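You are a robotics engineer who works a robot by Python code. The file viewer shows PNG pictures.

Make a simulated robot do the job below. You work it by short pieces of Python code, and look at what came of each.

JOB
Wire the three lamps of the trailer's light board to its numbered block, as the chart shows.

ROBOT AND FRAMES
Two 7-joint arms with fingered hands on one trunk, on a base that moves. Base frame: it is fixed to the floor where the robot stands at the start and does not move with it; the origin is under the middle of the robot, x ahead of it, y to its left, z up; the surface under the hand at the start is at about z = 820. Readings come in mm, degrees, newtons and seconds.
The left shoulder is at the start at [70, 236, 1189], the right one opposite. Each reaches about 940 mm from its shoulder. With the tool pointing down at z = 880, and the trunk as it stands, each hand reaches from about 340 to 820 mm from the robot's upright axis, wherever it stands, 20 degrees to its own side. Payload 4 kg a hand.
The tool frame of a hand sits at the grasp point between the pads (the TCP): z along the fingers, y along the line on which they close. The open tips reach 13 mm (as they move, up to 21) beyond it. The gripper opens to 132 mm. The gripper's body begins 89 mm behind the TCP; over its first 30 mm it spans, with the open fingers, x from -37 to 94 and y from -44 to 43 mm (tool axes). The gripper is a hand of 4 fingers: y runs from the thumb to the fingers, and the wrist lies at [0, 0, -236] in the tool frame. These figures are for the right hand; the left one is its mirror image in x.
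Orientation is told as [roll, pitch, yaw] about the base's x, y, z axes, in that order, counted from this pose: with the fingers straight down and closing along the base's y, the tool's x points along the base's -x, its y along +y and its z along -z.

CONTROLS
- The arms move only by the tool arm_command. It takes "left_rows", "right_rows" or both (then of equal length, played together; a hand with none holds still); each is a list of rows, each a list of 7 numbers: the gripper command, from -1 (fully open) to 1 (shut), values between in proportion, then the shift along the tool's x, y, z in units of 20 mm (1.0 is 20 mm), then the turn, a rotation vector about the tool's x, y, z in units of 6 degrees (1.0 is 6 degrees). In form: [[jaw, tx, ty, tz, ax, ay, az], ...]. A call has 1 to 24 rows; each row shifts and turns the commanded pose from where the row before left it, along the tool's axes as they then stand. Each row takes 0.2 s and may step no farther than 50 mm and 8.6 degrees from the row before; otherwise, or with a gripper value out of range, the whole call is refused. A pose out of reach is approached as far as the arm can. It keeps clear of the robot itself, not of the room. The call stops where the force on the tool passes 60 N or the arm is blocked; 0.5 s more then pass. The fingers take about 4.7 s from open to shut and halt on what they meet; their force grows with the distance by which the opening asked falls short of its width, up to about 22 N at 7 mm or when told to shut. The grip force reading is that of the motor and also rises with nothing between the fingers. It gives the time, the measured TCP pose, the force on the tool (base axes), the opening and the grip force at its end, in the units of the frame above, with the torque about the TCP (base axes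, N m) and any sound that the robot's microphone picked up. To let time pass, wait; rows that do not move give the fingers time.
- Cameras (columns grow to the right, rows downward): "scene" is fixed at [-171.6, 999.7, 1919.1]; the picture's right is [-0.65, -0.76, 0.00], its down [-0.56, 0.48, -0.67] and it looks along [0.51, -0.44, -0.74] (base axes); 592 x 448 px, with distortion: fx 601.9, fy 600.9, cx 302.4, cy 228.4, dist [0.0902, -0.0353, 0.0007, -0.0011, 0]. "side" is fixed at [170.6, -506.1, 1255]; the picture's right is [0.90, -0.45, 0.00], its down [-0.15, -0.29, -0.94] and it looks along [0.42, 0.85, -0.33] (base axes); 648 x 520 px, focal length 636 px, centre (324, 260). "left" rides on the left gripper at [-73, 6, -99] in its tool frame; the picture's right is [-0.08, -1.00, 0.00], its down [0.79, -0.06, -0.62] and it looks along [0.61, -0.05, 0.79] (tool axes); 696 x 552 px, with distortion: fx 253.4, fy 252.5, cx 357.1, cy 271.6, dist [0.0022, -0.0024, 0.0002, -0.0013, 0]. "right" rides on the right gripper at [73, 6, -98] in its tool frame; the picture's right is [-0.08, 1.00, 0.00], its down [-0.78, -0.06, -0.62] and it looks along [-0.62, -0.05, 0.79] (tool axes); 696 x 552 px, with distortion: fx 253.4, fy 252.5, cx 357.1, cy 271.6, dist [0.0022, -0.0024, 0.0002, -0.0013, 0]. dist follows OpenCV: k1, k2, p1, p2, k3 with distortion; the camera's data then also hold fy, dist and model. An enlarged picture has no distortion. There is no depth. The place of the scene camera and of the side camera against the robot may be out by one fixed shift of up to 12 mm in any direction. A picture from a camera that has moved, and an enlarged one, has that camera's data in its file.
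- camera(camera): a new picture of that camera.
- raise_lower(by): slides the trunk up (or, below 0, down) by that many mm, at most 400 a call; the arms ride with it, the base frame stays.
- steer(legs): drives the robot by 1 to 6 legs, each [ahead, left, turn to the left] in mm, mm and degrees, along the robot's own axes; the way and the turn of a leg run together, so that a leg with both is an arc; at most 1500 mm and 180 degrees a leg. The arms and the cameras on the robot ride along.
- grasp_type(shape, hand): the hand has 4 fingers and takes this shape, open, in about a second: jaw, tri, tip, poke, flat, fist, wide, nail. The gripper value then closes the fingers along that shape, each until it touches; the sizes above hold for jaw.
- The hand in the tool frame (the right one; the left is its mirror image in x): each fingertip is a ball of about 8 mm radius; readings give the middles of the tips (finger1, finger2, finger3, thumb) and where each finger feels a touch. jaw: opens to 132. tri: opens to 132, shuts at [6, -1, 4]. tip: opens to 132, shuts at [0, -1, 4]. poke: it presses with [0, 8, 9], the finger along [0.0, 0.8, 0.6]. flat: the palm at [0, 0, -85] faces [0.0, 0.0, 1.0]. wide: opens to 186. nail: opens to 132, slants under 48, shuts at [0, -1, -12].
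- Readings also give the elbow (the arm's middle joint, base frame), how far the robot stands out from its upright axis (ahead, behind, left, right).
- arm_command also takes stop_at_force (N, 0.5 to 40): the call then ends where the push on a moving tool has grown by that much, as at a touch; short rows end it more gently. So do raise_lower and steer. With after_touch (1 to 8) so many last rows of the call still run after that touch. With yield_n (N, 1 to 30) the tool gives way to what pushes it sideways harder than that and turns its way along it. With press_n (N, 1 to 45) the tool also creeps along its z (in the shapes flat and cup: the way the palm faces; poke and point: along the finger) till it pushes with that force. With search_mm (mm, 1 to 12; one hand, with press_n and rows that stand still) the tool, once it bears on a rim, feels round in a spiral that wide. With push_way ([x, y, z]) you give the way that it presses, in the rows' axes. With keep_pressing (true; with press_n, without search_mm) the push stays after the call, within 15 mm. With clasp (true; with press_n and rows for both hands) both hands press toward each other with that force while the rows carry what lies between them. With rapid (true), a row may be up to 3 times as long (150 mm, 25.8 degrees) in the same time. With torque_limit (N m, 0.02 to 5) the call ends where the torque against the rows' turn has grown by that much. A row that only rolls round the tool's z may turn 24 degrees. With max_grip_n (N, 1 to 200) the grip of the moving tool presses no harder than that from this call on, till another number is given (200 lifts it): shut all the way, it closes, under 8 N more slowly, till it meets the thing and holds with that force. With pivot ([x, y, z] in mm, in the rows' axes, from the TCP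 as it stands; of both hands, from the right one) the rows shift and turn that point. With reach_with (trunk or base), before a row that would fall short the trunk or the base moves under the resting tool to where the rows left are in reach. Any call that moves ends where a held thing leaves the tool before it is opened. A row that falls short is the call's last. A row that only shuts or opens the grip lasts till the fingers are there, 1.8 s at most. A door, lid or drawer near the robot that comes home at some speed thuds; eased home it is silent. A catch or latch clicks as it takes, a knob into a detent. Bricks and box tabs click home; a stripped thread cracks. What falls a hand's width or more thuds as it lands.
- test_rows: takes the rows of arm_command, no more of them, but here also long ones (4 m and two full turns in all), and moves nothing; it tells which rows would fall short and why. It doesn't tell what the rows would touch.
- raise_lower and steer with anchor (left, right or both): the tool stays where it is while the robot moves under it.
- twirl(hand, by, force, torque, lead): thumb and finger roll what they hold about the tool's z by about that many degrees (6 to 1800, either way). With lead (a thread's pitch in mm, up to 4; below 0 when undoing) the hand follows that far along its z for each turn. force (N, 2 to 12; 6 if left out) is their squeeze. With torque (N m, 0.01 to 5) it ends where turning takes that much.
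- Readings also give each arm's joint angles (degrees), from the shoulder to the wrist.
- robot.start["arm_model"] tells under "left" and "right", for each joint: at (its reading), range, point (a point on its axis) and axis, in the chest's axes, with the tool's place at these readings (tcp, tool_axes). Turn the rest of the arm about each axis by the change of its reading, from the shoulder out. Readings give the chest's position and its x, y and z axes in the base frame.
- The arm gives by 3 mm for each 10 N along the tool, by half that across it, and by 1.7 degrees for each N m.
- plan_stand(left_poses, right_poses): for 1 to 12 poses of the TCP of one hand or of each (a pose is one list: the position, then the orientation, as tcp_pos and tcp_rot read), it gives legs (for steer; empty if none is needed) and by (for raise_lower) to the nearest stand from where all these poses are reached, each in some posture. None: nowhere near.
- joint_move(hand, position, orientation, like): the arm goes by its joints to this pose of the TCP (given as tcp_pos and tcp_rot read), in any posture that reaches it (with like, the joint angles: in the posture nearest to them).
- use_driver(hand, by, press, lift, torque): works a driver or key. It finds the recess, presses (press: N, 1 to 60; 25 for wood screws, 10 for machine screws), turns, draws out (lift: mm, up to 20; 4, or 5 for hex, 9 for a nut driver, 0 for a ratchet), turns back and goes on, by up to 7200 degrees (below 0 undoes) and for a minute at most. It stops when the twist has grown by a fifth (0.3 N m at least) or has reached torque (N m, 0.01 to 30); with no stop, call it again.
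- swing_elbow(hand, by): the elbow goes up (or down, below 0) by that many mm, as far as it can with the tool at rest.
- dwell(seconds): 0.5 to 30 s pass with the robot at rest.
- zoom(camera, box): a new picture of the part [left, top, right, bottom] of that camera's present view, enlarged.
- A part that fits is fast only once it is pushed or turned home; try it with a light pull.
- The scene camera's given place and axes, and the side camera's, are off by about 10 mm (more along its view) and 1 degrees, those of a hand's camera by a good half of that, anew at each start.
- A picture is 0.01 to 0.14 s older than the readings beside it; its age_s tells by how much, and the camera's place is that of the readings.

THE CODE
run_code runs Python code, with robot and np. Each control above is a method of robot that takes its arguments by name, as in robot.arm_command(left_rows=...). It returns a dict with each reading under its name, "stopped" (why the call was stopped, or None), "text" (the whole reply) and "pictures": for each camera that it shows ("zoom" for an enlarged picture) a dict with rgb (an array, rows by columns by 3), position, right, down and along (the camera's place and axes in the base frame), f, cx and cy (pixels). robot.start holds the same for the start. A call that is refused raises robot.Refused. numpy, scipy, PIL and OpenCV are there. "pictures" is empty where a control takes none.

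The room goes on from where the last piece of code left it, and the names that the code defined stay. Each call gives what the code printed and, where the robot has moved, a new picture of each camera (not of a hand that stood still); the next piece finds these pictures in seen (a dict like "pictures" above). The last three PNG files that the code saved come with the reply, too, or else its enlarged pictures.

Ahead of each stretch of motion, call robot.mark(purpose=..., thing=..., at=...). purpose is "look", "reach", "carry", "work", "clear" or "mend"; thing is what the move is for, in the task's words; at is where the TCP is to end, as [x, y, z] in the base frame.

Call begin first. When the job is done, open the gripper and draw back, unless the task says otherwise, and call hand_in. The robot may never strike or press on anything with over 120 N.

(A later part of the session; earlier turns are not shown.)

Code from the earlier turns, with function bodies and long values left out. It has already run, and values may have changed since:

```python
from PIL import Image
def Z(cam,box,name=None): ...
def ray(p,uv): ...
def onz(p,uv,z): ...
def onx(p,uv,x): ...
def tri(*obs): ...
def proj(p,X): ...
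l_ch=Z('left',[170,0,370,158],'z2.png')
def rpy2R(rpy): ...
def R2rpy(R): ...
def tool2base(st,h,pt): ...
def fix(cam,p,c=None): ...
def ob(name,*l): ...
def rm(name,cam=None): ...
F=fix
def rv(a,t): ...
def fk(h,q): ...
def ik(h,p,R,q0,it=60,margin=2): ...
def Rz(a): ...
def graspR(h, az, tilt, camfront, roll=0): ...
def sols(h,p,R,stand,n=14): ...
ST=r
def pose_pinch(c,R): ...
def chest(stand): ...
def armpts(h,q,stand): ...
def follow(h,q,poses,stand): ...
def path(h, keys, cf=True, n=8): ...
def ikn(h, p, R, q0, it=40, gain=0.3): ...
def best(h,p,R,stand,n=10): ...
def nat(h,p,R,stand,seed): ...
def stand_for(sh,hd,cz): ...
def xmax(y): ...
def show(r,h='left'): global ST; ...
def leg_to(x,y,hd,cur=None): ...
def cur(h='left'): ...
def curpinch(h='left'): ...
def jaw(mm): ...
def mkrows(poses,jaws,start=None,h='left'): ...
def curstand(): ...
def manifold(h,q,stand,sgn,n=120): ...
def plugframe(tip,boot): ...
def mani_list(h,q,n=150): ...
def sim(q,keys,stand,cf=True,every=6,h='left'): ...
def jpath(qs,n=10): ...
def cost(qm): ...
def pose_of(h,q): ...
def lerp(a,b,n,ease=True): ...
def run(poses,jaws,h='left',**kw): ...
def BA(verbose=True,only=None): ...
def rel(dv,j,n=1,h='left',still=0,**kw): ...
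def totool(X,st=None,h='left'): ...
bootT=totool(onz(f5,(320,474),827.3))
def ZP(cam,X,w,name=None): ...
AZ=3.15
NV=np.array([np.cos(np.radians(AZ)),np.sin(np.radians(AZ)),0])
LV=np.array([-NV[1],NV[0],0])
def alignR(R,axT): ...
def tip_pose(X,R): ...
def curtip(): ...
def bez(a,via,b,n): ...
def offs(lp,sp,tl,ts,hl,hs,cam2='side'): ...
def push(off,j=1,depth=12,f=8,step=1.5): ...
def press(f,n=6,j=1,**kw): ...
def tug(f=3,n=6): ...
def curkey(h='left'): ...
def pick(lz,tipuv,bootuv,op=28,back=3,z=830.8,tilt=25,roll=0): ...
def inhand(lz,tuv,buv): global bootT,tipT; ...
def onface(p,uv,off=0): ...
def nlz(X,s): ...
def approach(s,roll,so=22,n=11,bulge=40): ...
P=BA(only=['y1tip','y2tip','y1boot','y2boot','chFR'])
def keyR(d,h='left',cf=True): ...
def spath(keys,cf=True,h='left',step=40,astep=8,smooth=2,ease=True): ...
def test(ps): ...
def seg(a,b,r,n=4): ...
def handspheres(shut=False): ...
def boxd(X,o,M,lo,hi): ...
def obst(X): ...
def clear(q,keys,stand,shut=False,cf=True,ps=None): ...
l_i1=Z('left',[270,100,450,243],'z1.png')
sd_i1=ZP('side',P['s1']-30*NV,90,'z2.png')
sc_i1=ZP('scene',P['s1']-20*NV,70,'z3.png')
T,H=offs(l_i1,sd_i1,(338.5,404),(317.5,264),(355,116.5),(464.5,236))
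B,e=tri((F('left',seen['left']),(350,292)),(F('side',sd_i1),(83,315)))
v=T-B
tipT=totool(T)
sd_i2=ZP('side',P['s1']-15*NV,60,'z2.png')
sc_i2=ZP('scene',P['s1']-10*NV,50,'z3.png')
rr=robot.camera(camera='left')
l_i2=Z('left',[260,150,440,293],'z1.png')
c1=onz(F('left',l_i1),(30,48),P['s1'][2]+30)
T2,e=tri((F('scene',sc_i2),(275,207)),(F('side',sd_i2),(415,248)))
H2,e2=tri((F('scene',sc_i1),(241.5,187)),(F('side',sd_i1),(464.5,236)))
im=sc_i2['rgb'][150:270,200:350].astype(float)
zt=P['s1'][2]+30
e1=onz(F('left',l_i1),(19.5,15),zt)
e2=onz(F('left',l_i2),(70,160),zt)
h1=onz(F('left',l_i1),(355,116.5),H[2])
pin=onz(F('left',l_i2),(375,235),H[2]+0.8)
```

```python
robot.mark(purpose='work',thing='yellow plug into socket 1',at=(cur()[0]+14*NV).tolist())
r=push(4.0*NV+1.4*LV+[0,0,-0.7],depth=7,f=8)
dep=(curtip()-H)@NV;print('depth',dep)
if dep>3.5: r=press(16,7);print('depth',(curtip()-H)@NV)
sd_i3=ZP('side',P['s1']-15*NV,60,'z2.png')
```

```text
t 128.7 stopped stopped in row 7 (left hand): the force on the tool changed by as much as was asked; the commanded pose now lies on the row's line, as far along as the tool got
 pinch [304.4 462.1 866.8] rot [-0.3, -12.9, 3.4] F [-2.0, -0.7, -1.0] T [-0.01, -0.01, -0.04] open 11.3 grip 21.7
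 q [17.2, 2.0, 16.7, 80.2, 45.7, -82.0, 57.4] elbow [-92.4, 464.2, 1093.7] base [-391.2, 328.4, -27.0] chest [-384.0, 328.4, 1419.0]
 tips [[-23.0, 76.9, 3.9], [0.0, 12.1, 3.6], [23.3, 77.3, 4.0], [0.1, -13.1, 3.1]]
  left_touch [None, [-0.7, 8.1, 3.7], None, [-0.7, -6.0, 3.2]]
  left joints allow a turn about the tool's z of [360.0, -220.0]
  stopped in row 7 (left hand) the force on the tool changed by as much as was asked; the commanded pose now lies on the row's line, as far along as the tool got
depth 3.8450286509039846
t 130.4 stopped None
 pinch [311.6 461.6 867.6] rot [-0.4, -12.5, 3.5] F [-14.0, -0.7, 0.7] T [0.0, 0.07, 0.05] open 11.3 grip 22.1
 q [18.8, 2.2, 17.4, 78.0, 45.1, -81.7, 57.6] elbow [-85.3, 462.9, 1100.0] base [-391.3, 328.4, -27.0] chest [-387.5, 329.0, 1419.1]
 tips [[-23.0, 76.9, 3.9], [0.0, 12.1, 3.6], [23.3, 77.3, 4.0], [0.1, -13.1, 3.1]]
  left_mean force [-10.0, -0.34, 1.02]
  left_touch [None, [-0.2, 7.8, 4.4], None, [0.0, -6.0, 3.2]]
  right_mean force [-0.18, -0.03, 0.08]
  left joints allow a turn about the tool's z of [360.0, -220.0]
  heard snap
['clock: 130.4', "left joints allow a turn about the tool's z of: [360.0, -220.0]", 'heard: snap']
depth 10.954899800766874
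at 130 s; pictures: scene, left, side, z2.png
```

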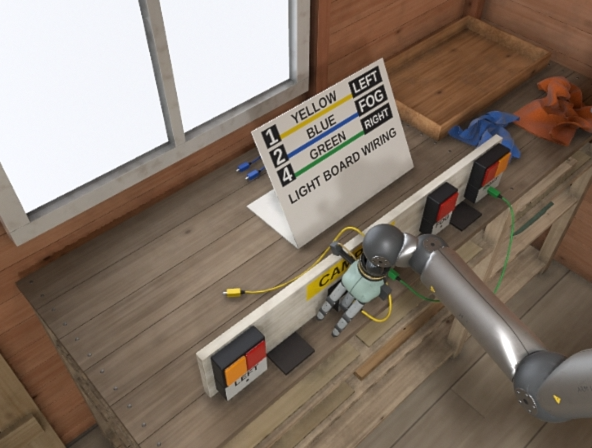

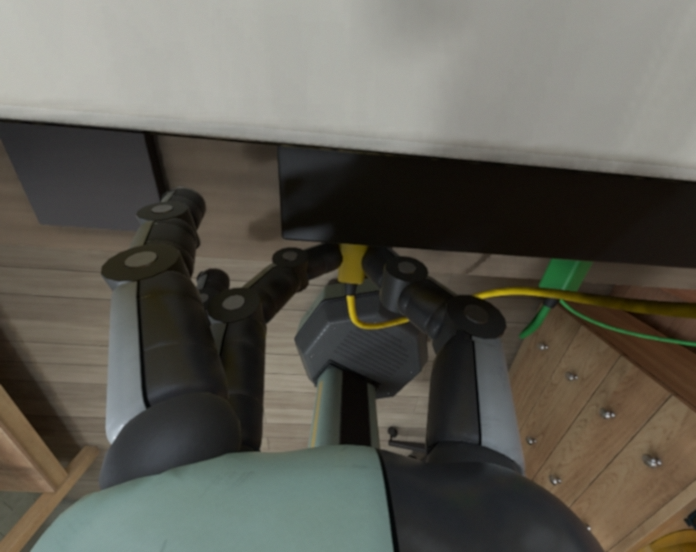

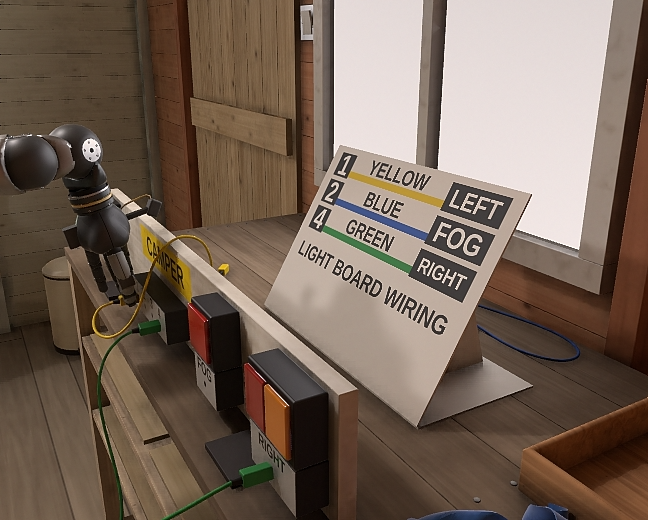

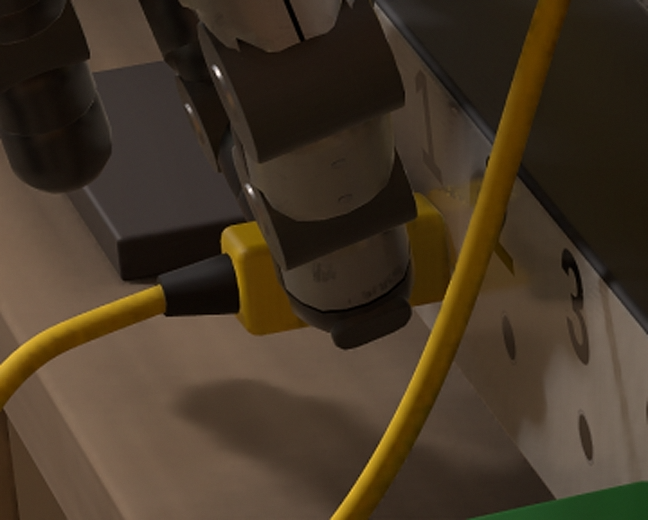

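```python
r=tug(1.5,5);dep=(curtip()-H)@NV;print('depth',dep)
if dep>7.5:
    robot.mark(purpose='clear',thing='yellow plug in socket 1',at=[290,480,1040])
    r=show(robot.arm_command(left_rows=[[jaw(26),0,0,0,0,0,0]]))
a=ZP('side',P['s1']-15*NV,60,'z2.png')
sc_y6=Z('scene',[200,255,299,330],'z1.png')
print('foot',[onz(F('left',l_ch),uv,828).round() for uv in [(53,408),(222,411)]])
```

```text
t 131.7 stopped None
 pinch [309.5 461.8 868. ] rot [-0.3, -13.0, 3.4] F [4.0, -1.2, -1.8] T [0.0, 0.0, -0.03] open 11.2 grip 22.0
 q [17.6, 2.0, 17.0, 79.8, 45.6, -81.7, 57.3] elbow [-90.2, 464.3, 1097.2] base [-391.1, 328.4, -27.0] chest [-381.8, 327.9, 1418.5]
 tips [[-23.0, 76.9, 3.9], [0.0, 12.1, 3.6], [23.3, 77.3, 4.0], [0.1, -13.1, 3.1]]
  left_mean force [0.63, -0.89, -0.76]
  left_touch [None, [0.5, 8.1, 4.6], None, [-0.6, -6.0, 3.7]]
  right_mean force [-0.11, 0.11, 0.08]
  left joints allow a turn about the tool's z of [360.0, -220.0]
depth 8.933611794717327
t 134.2 stopped None
 pinch [309.7 462.1 867.6] rot [-0.3, -12.9, 3.5] F [0.1, 0.2, 0.0] T [0.03, 0.04, -0.02] open 27.8 grip 0.1
 q [17.9, 2.1, 17.1, 79.3, 45.5, -81.7, 57.3] elbow [-86.0, 467.5, 1096.5] base [-391.2, 328.4, -27.0] chest [-384.9, 328.7, 1419.4]
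 tips [[-22.8, 100.5, -10.5], [0.1, 20.8, 5.1], [22.8, 100.8, -9.8], [-0.3, -23.2, 2.8]]
  left_mean force [0.26, -0.47, 0.06]
  right_mean force [-0.05, -0.16, 0.0]
  left joints allow a turn about the tool's z of [360.0, -220.0]
foot [array([406., 669., 828.]), array([411., 588., 828.])]
at 134 s; pictures: scene, left, side, z2.png, z1.png
```

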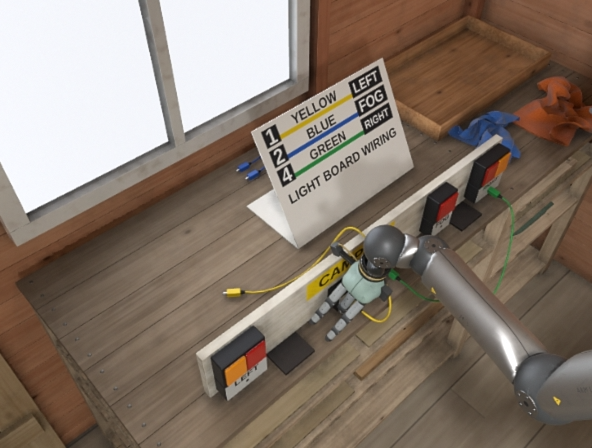

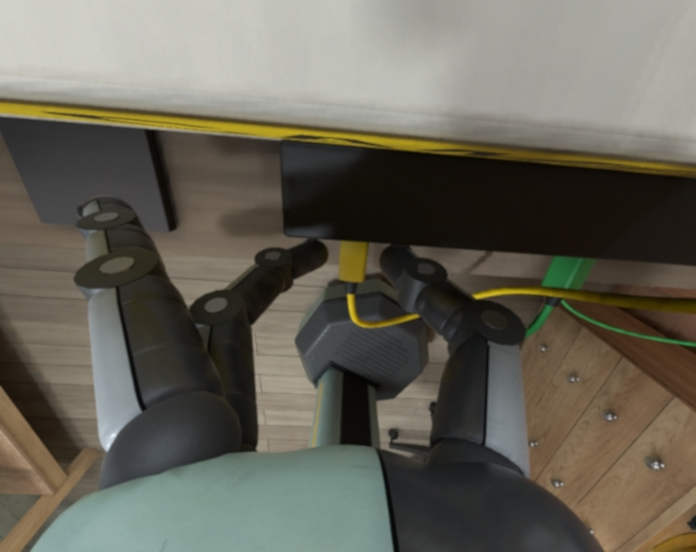

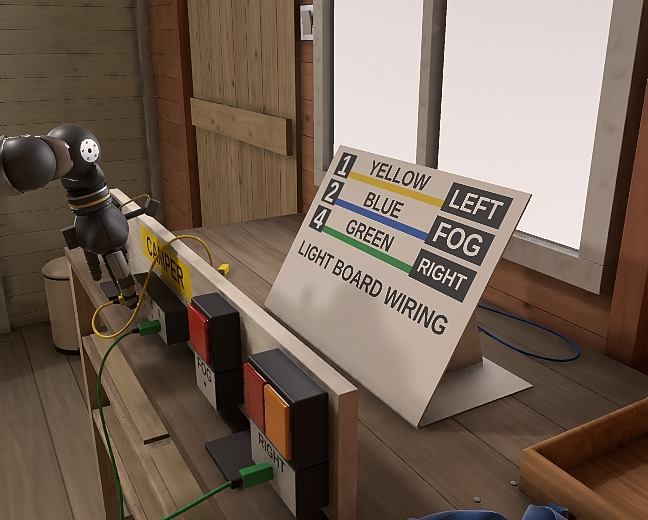

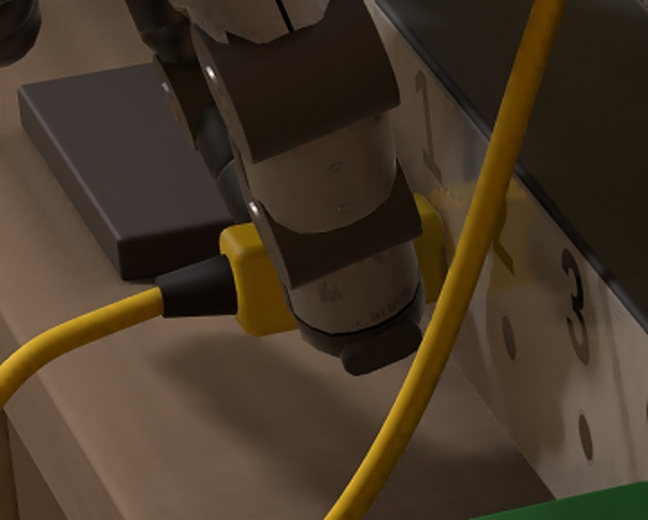

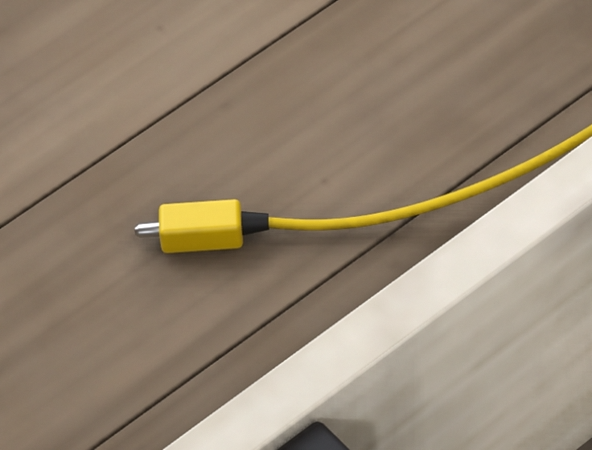

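```python
f_=F('scene',sc_y6);c,az,d=plugframe(onz(f_,(135,231),827.4),onz(f_,(268,221),827.4));gc=c-3*d;gc[2]=831;print(gc,az)
k=curkey();R=cur()[1]
keys1=[k,(k[0]-R[:,2]*50-10*NV,)+k[1:],([290,475,1010],10,22,0),([330,470,1040],30,25,0)]
q=sim(ST['left_joint angles'],keys1,curstand());clear(ST['left_joint angles'],keys1,curstand())
sL=(-250,455,-27,1419);dx=np.array([sL[0]+391,sL[1]-328,0])
keys2=[(np.array([330,470,1040])+dx,30,25,0),(gc+[0,0,120],az,25,0),(gc,az,25,0)]
q2=sim(q,keys2,sL,every=3);clear(q,keys2,sL)
keys3=[(gc,az,25,0),(gc+[0,0,100],az,25,0),([470,660,1060],30,25,0,5),([250,720,1060],AZ,25,0,5),([255,735,900],AZ,25,-8),([293,737,869],AZ,25,-8)]
sim(q2,keys3,sL,every=3);clear(q2,keys3,sL,True)
Rg=graspR('left',az,25,True,0);print('spare tips',pose_pinch(gc,Rg)[0]+Rg@[23,101,-11],pose_pinch(gc,Rg)[0]+Rg@[-23,101,-11])
```

```text
[517.271 624.951 831.   ] 55.98230718887688
      [ 320.  471. 1038.] [  20.   33.  -20.   98.   62. -107.   97.] 0.0 el [ -21.  605. 1153.]
      [ 328.  469. 1044.] [  23.   34.  -23.   96.   62. -108.  102.] 0.0 el [  -9.  605. 1162.]
  clearance {('hand', 'board'): (13, '1/12'), ('hand', 'block'): (10, '1/12')} maxerr 0.1
      [504. 617. 971.] [ 29.  24. -19.  72.  64. -95. 110.] 0.3 el [ 142.  664. 1153.]
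      [516. 624. 855.] [ 32.  10.   2.  47.  49. -67. 119.] 0.2 el [ 134.  588. 1148.]
      [516. 624. 835.] [ 33.   9.   4.  43.  45. -63. 122.] 0.0 el [ 137.  583. 1151.]
  clearance {('hand', 'board'): (31, '5/13'), ('arm', 'board'): (44, '13/13')} maxerr 0.2
      [511. 627. 932.] [ 30.  16. -10.  63.  64. -83. 108.] 0.2 el [ 136.  625. 1146.]
      [ 468.  654. 1034.] [  18.   37.  -19.   96.   74. -104.   94.] 0.0 el [ 116.  756. 1160.]
      [ 364.  688. 1064.] [  -7.   46.   -8.  125.   82. -107.   78.] 0.1 el [  34.  848. 1172.]
      [ 261.  720. 1031.] [ -23.   17.   16.  138.   82. -100.   39.] 0.3 el [-119.  772. 1104.]
      [258. 734. 918.] [ 10. -16.  57. 118.  82. -91. -20.] 0.1 el [ -46.  532. 1087.]
      [291. 738. 873.] [ 40. -17.  91. 107.  66. -75. -37.] 0.0 el [  82.  468. 1158.]
  clearance {('hand', 'sL'): (4, '33/33'), ('hand', 'board'): (23, '33/33')} maxerr 0.2
spare tips [417.814 659.028 835.328] [441.138 693.583 854.768]
at 134 s; pictures: none, as the robot has not moved
```

```python
r=run(spath(keys1,step=35),jaw(28))
robot.mark(purpose='reach',thing='yellow lead, second plug',at=[gc[0],gc[1],835])
r=show(robot.steer(legs=[leg_to(-235,455,ST['robot x, y, heading'][2])]))
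keys2=[curkey(),(gc+[0,0,120],az,25,0),(gc+[0,0,22],az,25,0)]
clear(ST['left_joint angles'],keys2,curstand())
ps=spath(keys2,step=32)
if test(ps): r=run(ps,jaw(28))
l_y7=Z('left',[240,130,480,320],'z1.png');a=ZP('side',P['s1']-15*NV,60,'z2.png')
```

```text
t 136.4 stopped None
 pinch [ 325.5  471.  1041.3] rot [-0.2, -25.2, 30.2] F [0.0, 0.5, -0.3] T [0.02, -0.01, 0.03] open 29.6 grip 0.1
 q [22.1, 35.8, -23.6, 99.1, 59.8, -108.8, 106.0] elbow [-7.6, 615.8, 1163.9] base [-391.3, 328.4, -27.0] chest [-384.5, 329.6, 1419.3]
 tips [[-22.8, 100.5, -10.5], [-0.5, 22.1, 4.8], [22.8, 100.8, -9.8], [-0.3, -23.2, 2.8]]
  left joints allow a turn about the tool's z of [360.0, -70.0]
t 138.6 stopped None
 pinch [ 484.7  599.8 1040.1] rot [-0.1, -25.1, 30.2] F [0.3, -0.8, -0.1] T [-0.02, 0.01, 0.05] open 29.6 grip 0.0
 q [22.2, 35.7, -23.8, 99.0, 59.8, -108.8, 106.1] elbow [145.8, 744.1, 1159.5] base [-231.9, 456.8, -26.8] chest [-224.8, 459.0, 1418.0]
 tips [[-22.8, 100.5, -10.5], [-0.5, 22.1, 4.8], [22.8, 100.8, -9.8], [-0.3, -23.2, 2.8]]
  clearance {('hand', 'board'): (35, '5/11')} maxerr 0.0
every row is in reach
t 141.4 stopped None
 pinch [516.5 624.8 853.9] rot [-0.2, -25.0, 55.8] F [-0.5, -0.6, 0.6] T [-0.02, 0.01, 0.02] open 29.5 grip 0.0
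 q [27.1, 11.1, -3.5, 56.7, 52.1, -73.1, 120.1] elbow [130.0, 609.6, 1128.3] base [-232.0, 456.7, -26.8] chest [-226.0, 456.9, 1418.4]
 tips [[-22.8, 100.5, -10.5], [-0.5, 22.1, 4.8], [22.8, 100.8, -9.8], [-0.3, -23.2, 2.8]]
  left joints allow a turn about the tool's z of [360.0, -170.0]
at 141 s; pictures: scene, right, left, side, z1.png, z2.png
```

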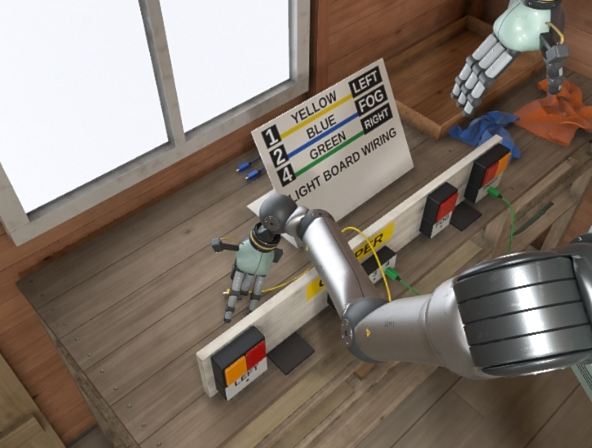

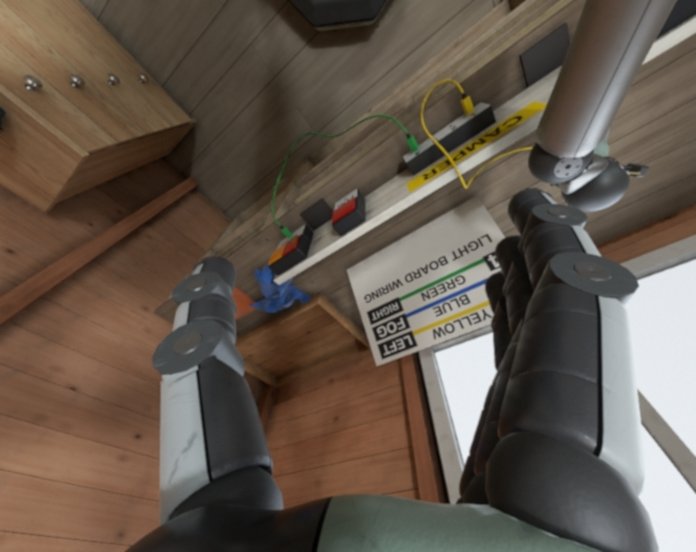

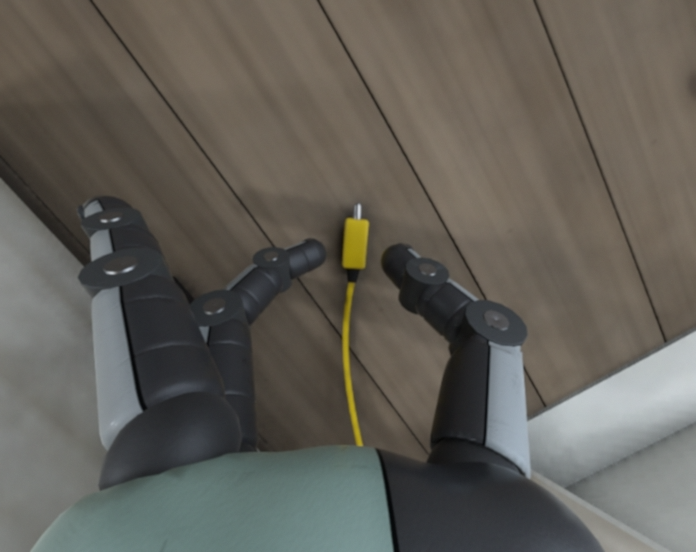

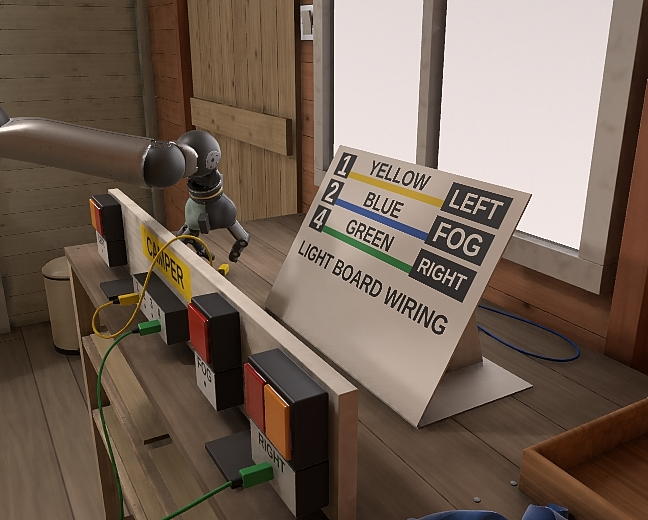

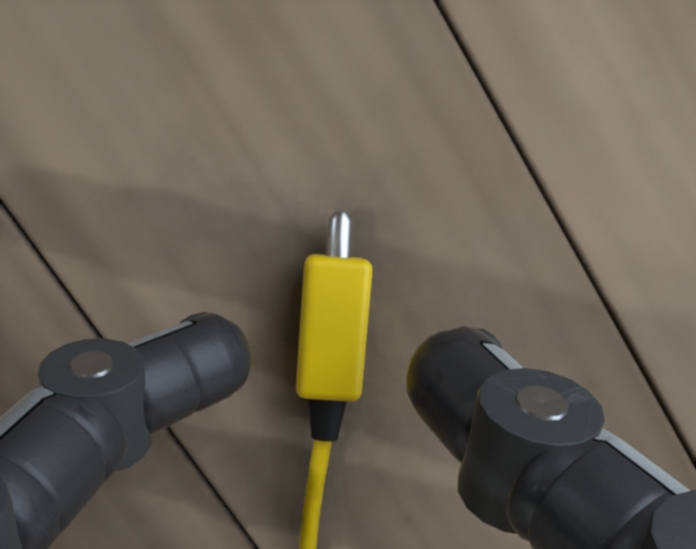

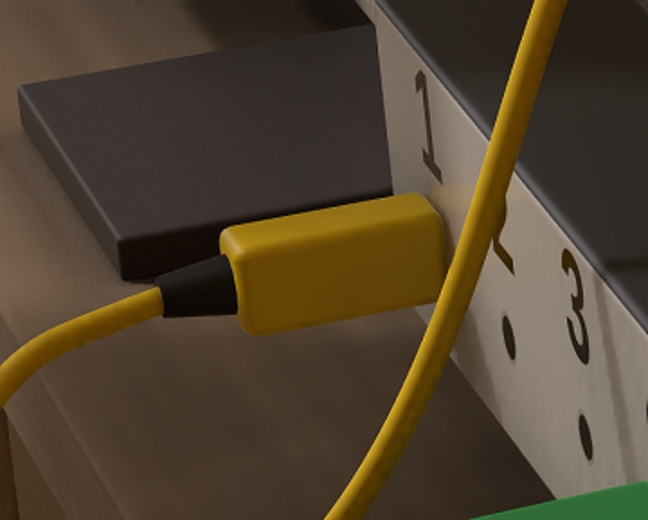

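```python
gc,az=pick(l_y7,(341,212),(325,439),op=28,back=3.5,z=830.6)
if np.linalg.norm(curpinch()-gc)<2.8:
    r=show(robot.arm_command(left_rows=[[1,0,0,0,0,0,0]]*2))
l_y8=Z('left',[240,130,480,320],'z1.png')
```

```text
plug [520.262 626.504 827.4  ] 55.87702999931018
t 142.8 stopped None
 pinch [519.8 623.7 831.1] rot [-0.2, -25.0, 55.9] F [0.6, 0.5, 0.0] T [0.0, -0.02, 0.03] open 29.6 grip 0.1
 q [28.1, 9.3, -0.1, 51.5, 48.0, -67.8, 122.6] elbow [133.4, 599.8, 1132.6] base [-232.0, 456.7, -26.8] chest [-226.1, 456.8, 1418.5]
 tips [[-22.8, 100.5, -10.5], [-0.5, 22.1, 4.8], [22.8, 100.8, -9.8], [-0.3, -23.2, 2.8]]
  left joints allow a turn about the tool's z of [360.0, -160.0]
aim [518.299 623.607 830.6  ]
t 144.9 stopped None
 pinch [519.3 623.5 830.9] rot [-0.2, -25.0, 55.9] F [-0.4, 0.3, 0.1] T [0.04, 0.04, 0.01] open 12.8 grip 13.3
 q [28.1, 9.3, -0.2, 51.5, 47.9, -67.8, 122.6] elbow [130.6, 600.6, 1130.5] base [-232.1, 456.7, -26.8] chest [-226.2, 456.8, 1418.5]
 tips [[-22.9, 87.3, 0.0], [0.0, 10.7, 4.7], [23.8, 88.1, -1.6], [0.2, -16.1, 2.4]]
  left_mean force [0.15, -0.09, 0.84]
  left_touch [None, [-0.2, 5.6, 3.8], [26.9, 89.0, 4.5], [-0.3, -8.7, 3.3]]
  right_mean force [0.03, -0.01, 0.03]
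  left joints allow a turn about the tool's z of [360.0, -160.0]
at 145 s; pictures: scene, left, side, z1.png
```

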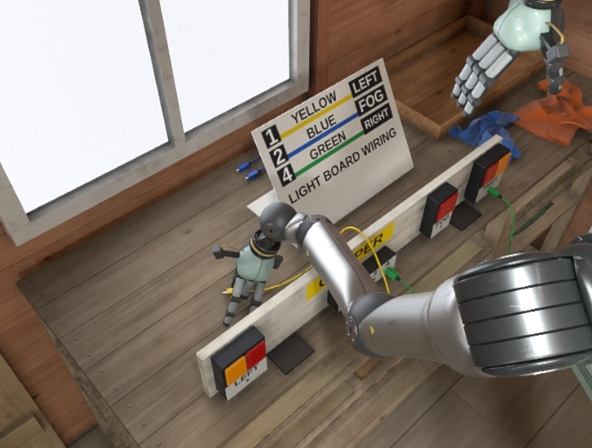

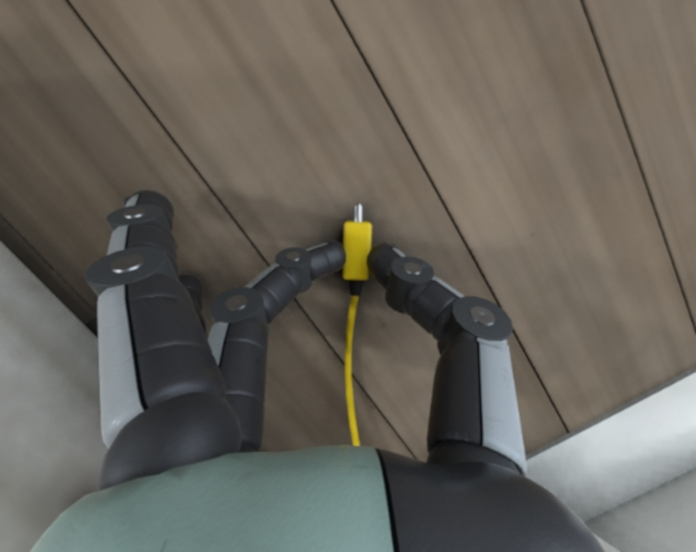

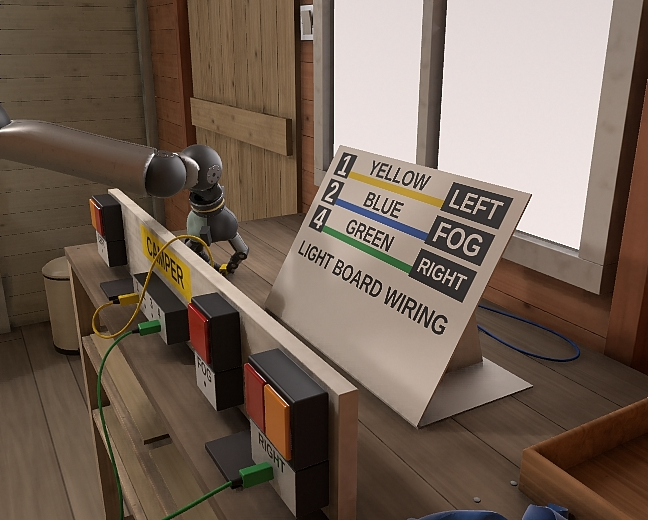

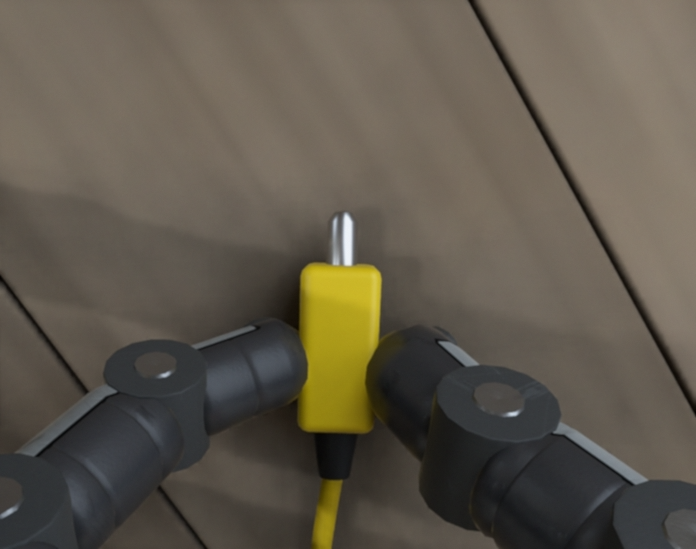

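```python
inhand(l_y8,(343,212),(334,478))
robot.mark(purpose='carry',thing='yellow plug to LEFT lamp',at=[268,736,873])
k=curkey()
keys=[k,(k[0]+[0,0,110],)+k[1:],([490,620,1050],25,25,0),([385,612,1065],AZ,25,0,3)]
sim(ST['left_joint angles'],keys,curstand());clear(ST['left_joint angles'],keys,curstand(),True)
ps=spath(keys,step=28)
if test(ps):
    r=run(ps,1)
    r=show(robot.steer(legs=[leg_to(-430,570,ST['robot x, y, heading'][2])]))
l_y9=Z('left',[240,130,480,320],'z1.png');sd_y9=ZP('side',curpinch(),70,'z2.png');print(proj(F('side',sd_y9),curtip()),proj(F('side',sd_y9),tool2base(ST,'left',bootT)))
```

```text
tipT [-23.916   0.134  19.648] bootT [21.324 -1.839 -1.441] 49.952181201824516
      [ 490.  620. 1030.] [  21.   33.  -20.   94.   65. -105.   97.] 0.1 el [ 141.  733. 1154.]
      [ 383.  612. 1069.] [   0.   38.  -12.  126.   68. -107.   77.] 0.0 el [  62.  806. 1143.]
  clearance {} maxerr 0.2
every row is in reach
t 148.0 stopped None
 pinch [ 385.3  612.2 1066. ] rot [0.0, -27.8, 3.5] F [0.0, 0.4, -0.9] T [0.01, -0.01, 0.0] open 12.7 grip 10.1
 q [-0.5, 37.4, -10.1, 126.9, 63.4, -107.4, 80.5] elbow [59.6, 808.2, 1141.4] base [-232.1, 456.7, -26.8] chest [-228.1, 458.3, 1419.9]
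 tips [[-23.3, 76.0, 3.2], [-0.6, 9.1, 5.9], [22.5, 77.2, 5.2], [-0.3, -16.4, 2.2]]
  left_touch [None, [-0.2, 5.4, 3.9], None, [0.1, -8.7, 2.9]]
  left joints allow a turn about the tool's z of [280.0, -90.0]
t 150.5 stopped None
 pinch [ 183.8  731.4 1066.9] rot [0.0, -27.7, 3.7] F [-0.7, 0.0, 0.4] T [0.04, -0.02, -0.02] open 12.6 grip 10.0
 q [-0.4, 37.4, -10.2, 126.8, 63.3, -107.5, 80.6] elbow [-144.2, 923.9, 1139.6] base [-431.9, 572.3, -26.7] chest [-427.8, 573.7, 1418.1]
 tips [[-23.2, 76.5, 4.5], [-0.6, 9.1, 5.9], [22.8, 78.0, 4.4], [0.4, -15.8, 3.0]]
  left_touch [None, [0.3, 4.0, 4.1], None, [0.1, -9.5, 3.3]]
[292.472 259.655] [  8.207 296.858]
at 152 s; pictures: scene, right, left, side, z1.png, z2.png
```

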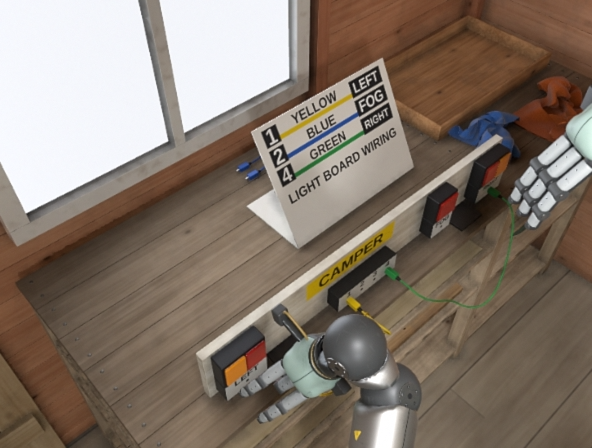

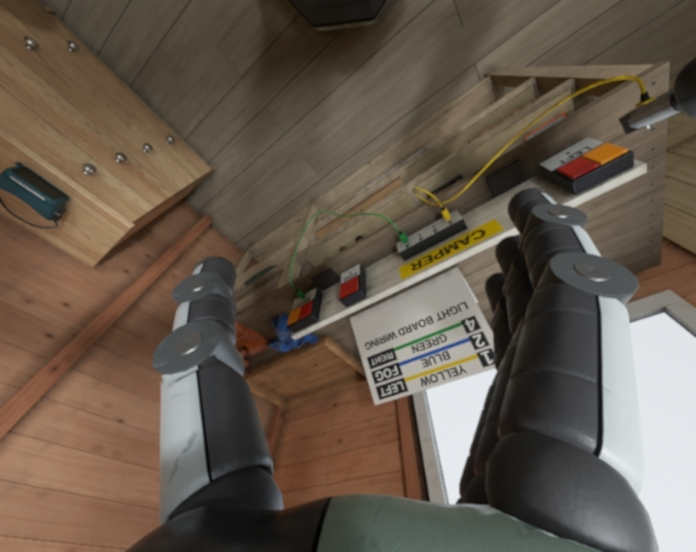

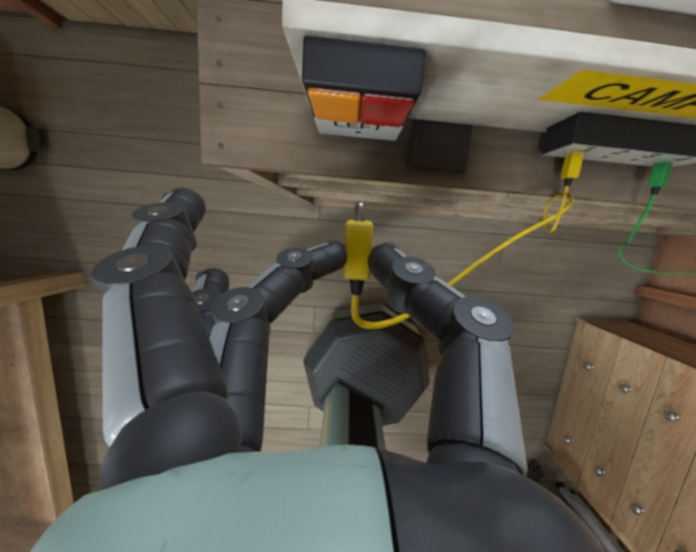

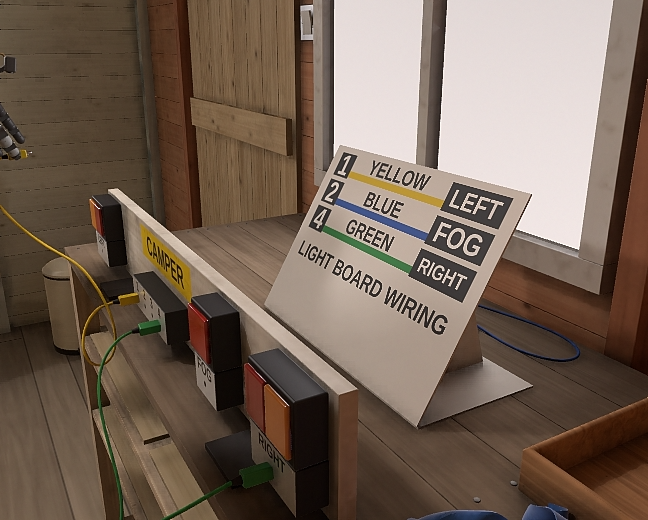

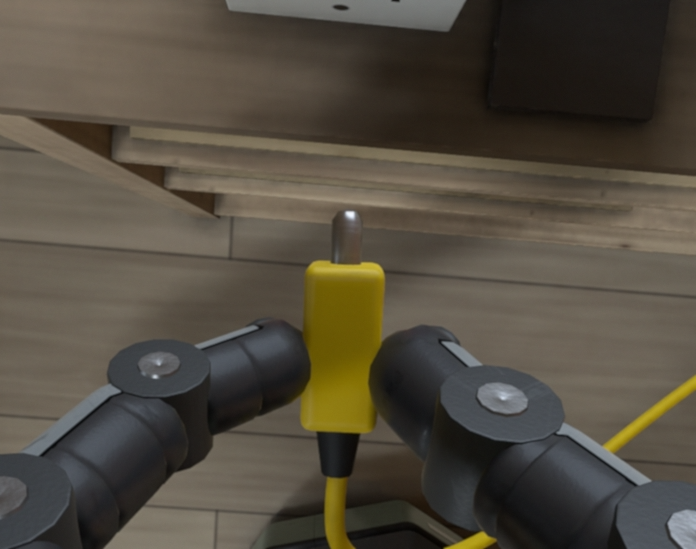

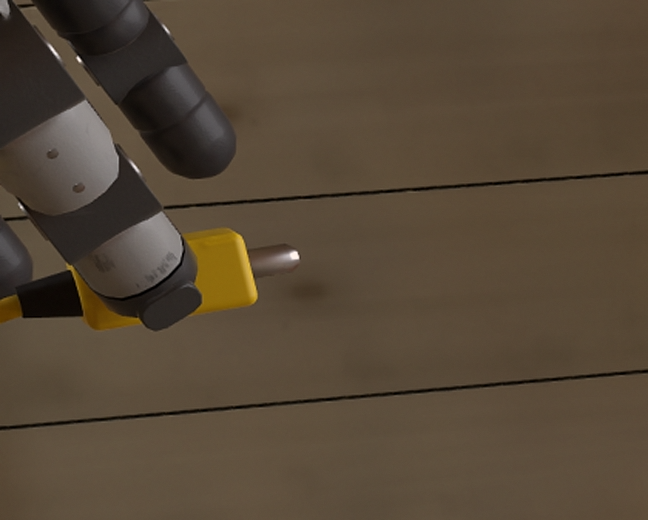

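```python
ob('sL',('left',l_y9,(341,7.5)));P=BA(only=['sL'])
u=cur()[1].T@[0,0,0.8];tipT=tipT+u+[0,-0.7,0];bootT=bootT-u+[0,-0.5,0]
approach('sL',-8,so=22,n=11,bulge=30)
l_i1=Z('left',[270,120,450,263],'z1.png');sd_i1=ZP('side',P['sL']-30*NV,70,'z2.png');r_i1=ZP('right',P['sL']-20*NV,60,'z3.png')
```

```text
scene [-7.49 12.28 -9.3  -0.23 -0.52 -1.09]
side [ 0.58  1.15 -0.76  0.04  0.12  0.17]
left [ 3.13  1.25 -6.48 -0.34 -0.34 -0.16]
right [-1.4  -2.61 -1.38 -0.46 -0.68  0.37]
last shots [[ 0.57 -0.04 -0.29  0.01  0.03  0.01]
 [-0.08  0.09  0.33 -0.02 -0.02  0.01]
 [-0.51  0.29  0.15 -0.02 -0.03 -0.01]]
sL [311.4 738.  865.9] [('sc', 0.3), ('si', 0.6), ('le', 0.4)]
[ 24. -15.  50.  88.  37. -70.  32.] 0.10834666876254931
every row is in reach
t 160.1 stopped None
 pinch [263.8 735.9 868.5] rot [-8.8, -23.4, 4.6] F [-0.5, -0.8, -0.3] T [0.03, -0.02, -0.02] open 12.0 grip 9.9
 q [12.0, -7.5, 40.1, 91.5, 2.8, -74.2, 75.5] elbow [-188.7, 686.9, 1086.2] base [-431.7, 572.2, -26.7] chest [-426.4, 572.2, 1419.2]
 tips [[-23.2, 76.5, 4.5], [0.4, 11.0, 4.4], [22.8, 78.0, 4.4], [0.4, -15.8, 3.0]]
  left_touch [None, [1.1, 5.0, 5.3], None, [-0.5, -8.9, 3.1]]
  left joints allow a turn about the tool's z of [360.0, -40.0]
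tip rel [-19.6  -1.1  -0.9]
at 160 s; pictures: scene, left, side, z1.png, z2.png, z3.png
```

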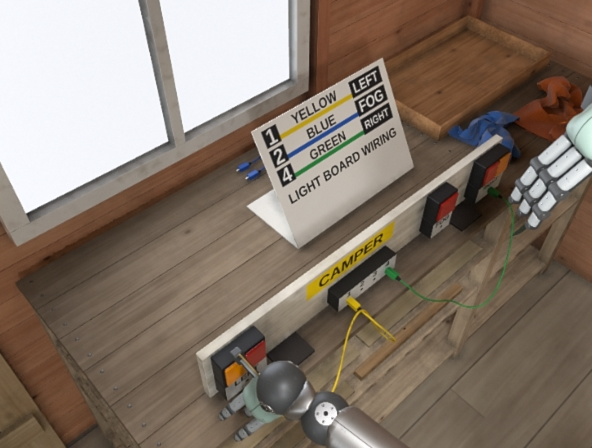

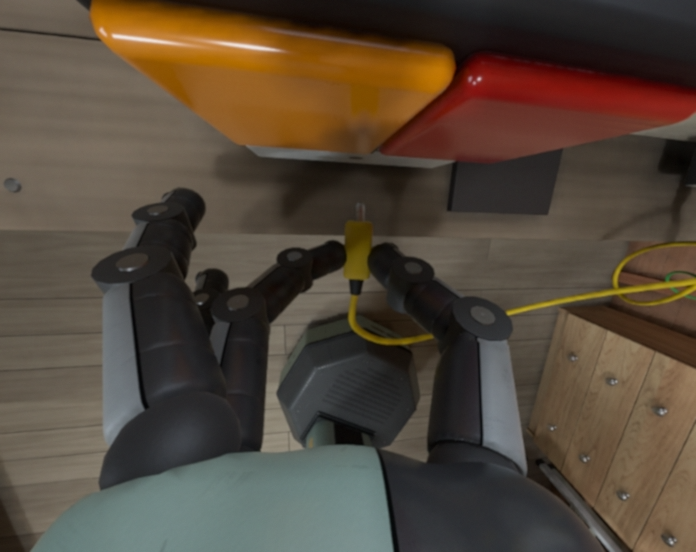

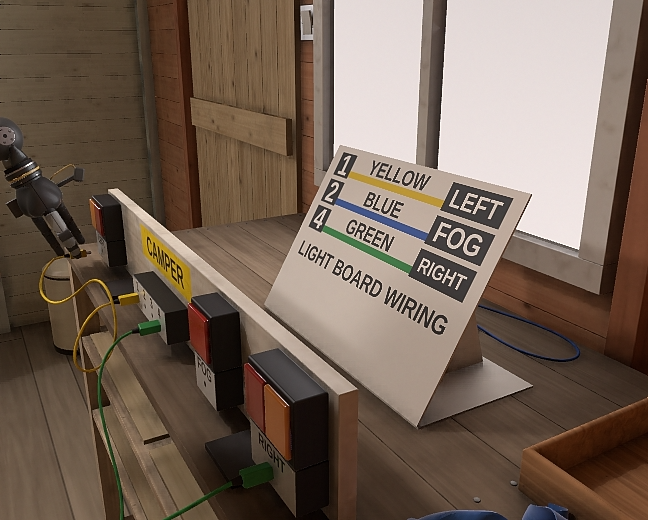

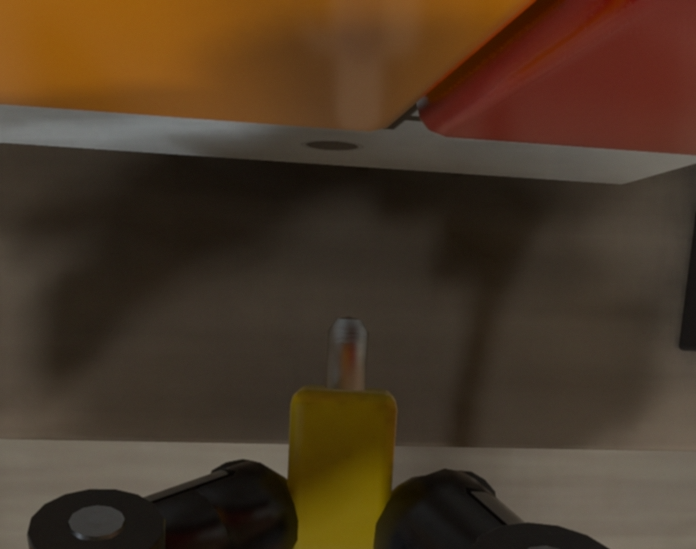

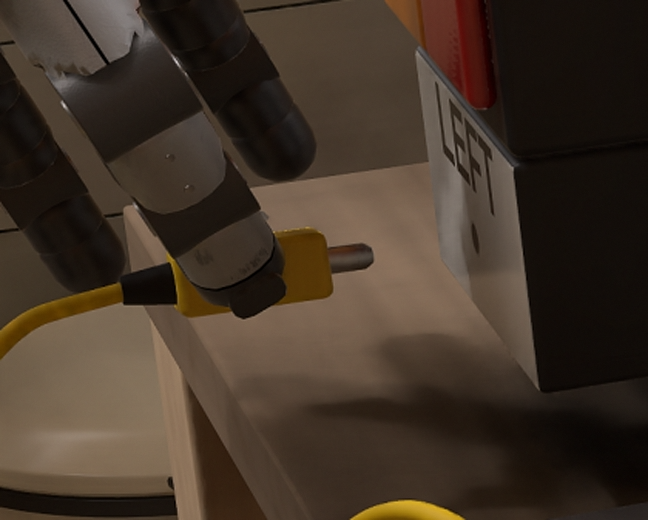

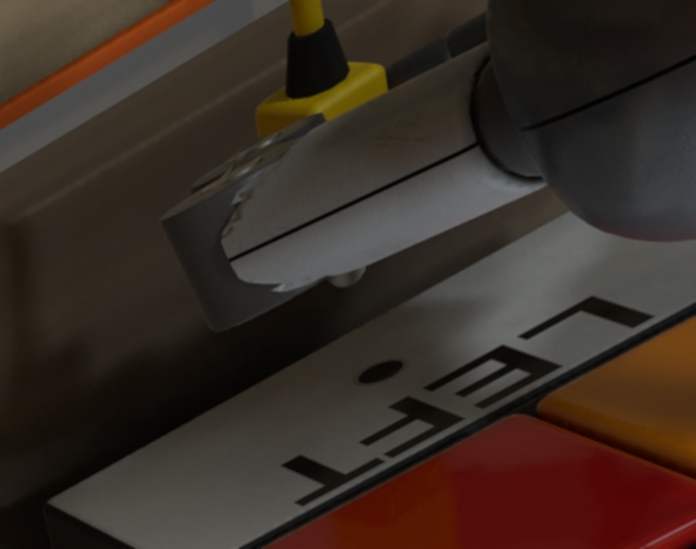

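```python
T,H=offs(l_i1,sd_i1,(348,318),(372,255.5),(332,145),(476,239))
B,e=tri((F('left',seen['left']),(356,294)),(F('side',sd_i1),(122,293)));v=T-B;print('axis',np.degrees(np.arctan2(v[1],v[0])),np.degrees(np.arcsin(v[2]/np.linalg.norm(v))),np.linalg.norm(v))
tipT=totool(T)
r=rel(H-T-3*NV,1,4)
print('off',nlz(curtip()-H+P['sL'],'sL'))
l_i2=Z('left',[330,120,510,263],'z1.png');sd_i2=ZP('side',P['sL']-30*NV,70,'z2.png');r_i2=ZP('right',P['sL']-20*NV,60,'z3.png')
print(proj(F('side',sd_i2),curtip()),proj(F('side',sd_i2),H))
```

```text
tip [290.9 734.1 866.5] [0.8, 0.8] hole [312.1 738.1 865.8] [0.7, 0.7] offset n,l,z [21.39  2.83 -0.7 ] tipT [-23.849  -2.47   17.441]
axis 2.7758034487831056 0.11561308170301347 49.558248556622715
t 162.1 stopped None
 pinch [283.1 737.7 867.3] rot [-8.8, -23.4, 4.6] F [0.2, -0.7, -0.2] T [0.02, -0.01, 0.02] open 12.0 grip 10.0
 q [14.6, -5.5, 40.4, 87.2, 2.9, -73.2, 75.3] elbow [-170.7, 691.1, 1089.5] base [-431.7, 572.2, -26.7] chest [-426.2, 572.2, 1419.2]
 tips [[-23.2, 76.5, 4.5], [0.4, 11.0, 4.4], [22.8, 78.0, 4.4], [0.4, -15.8, 3.0]]
  left_touch [None, [-0.5, 4.5, 5.8], None, [-0.2, -9.5, 3.6]]
  left joints allow a turn about the tool's z of [360.0, -230.0]
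off [-2.  -2.1 -0.5]
[471.894 244.57 ] [479.41  238.091]
at 162 s; pictures: scene, left, side, z1.png, z2.png, z3.png
```

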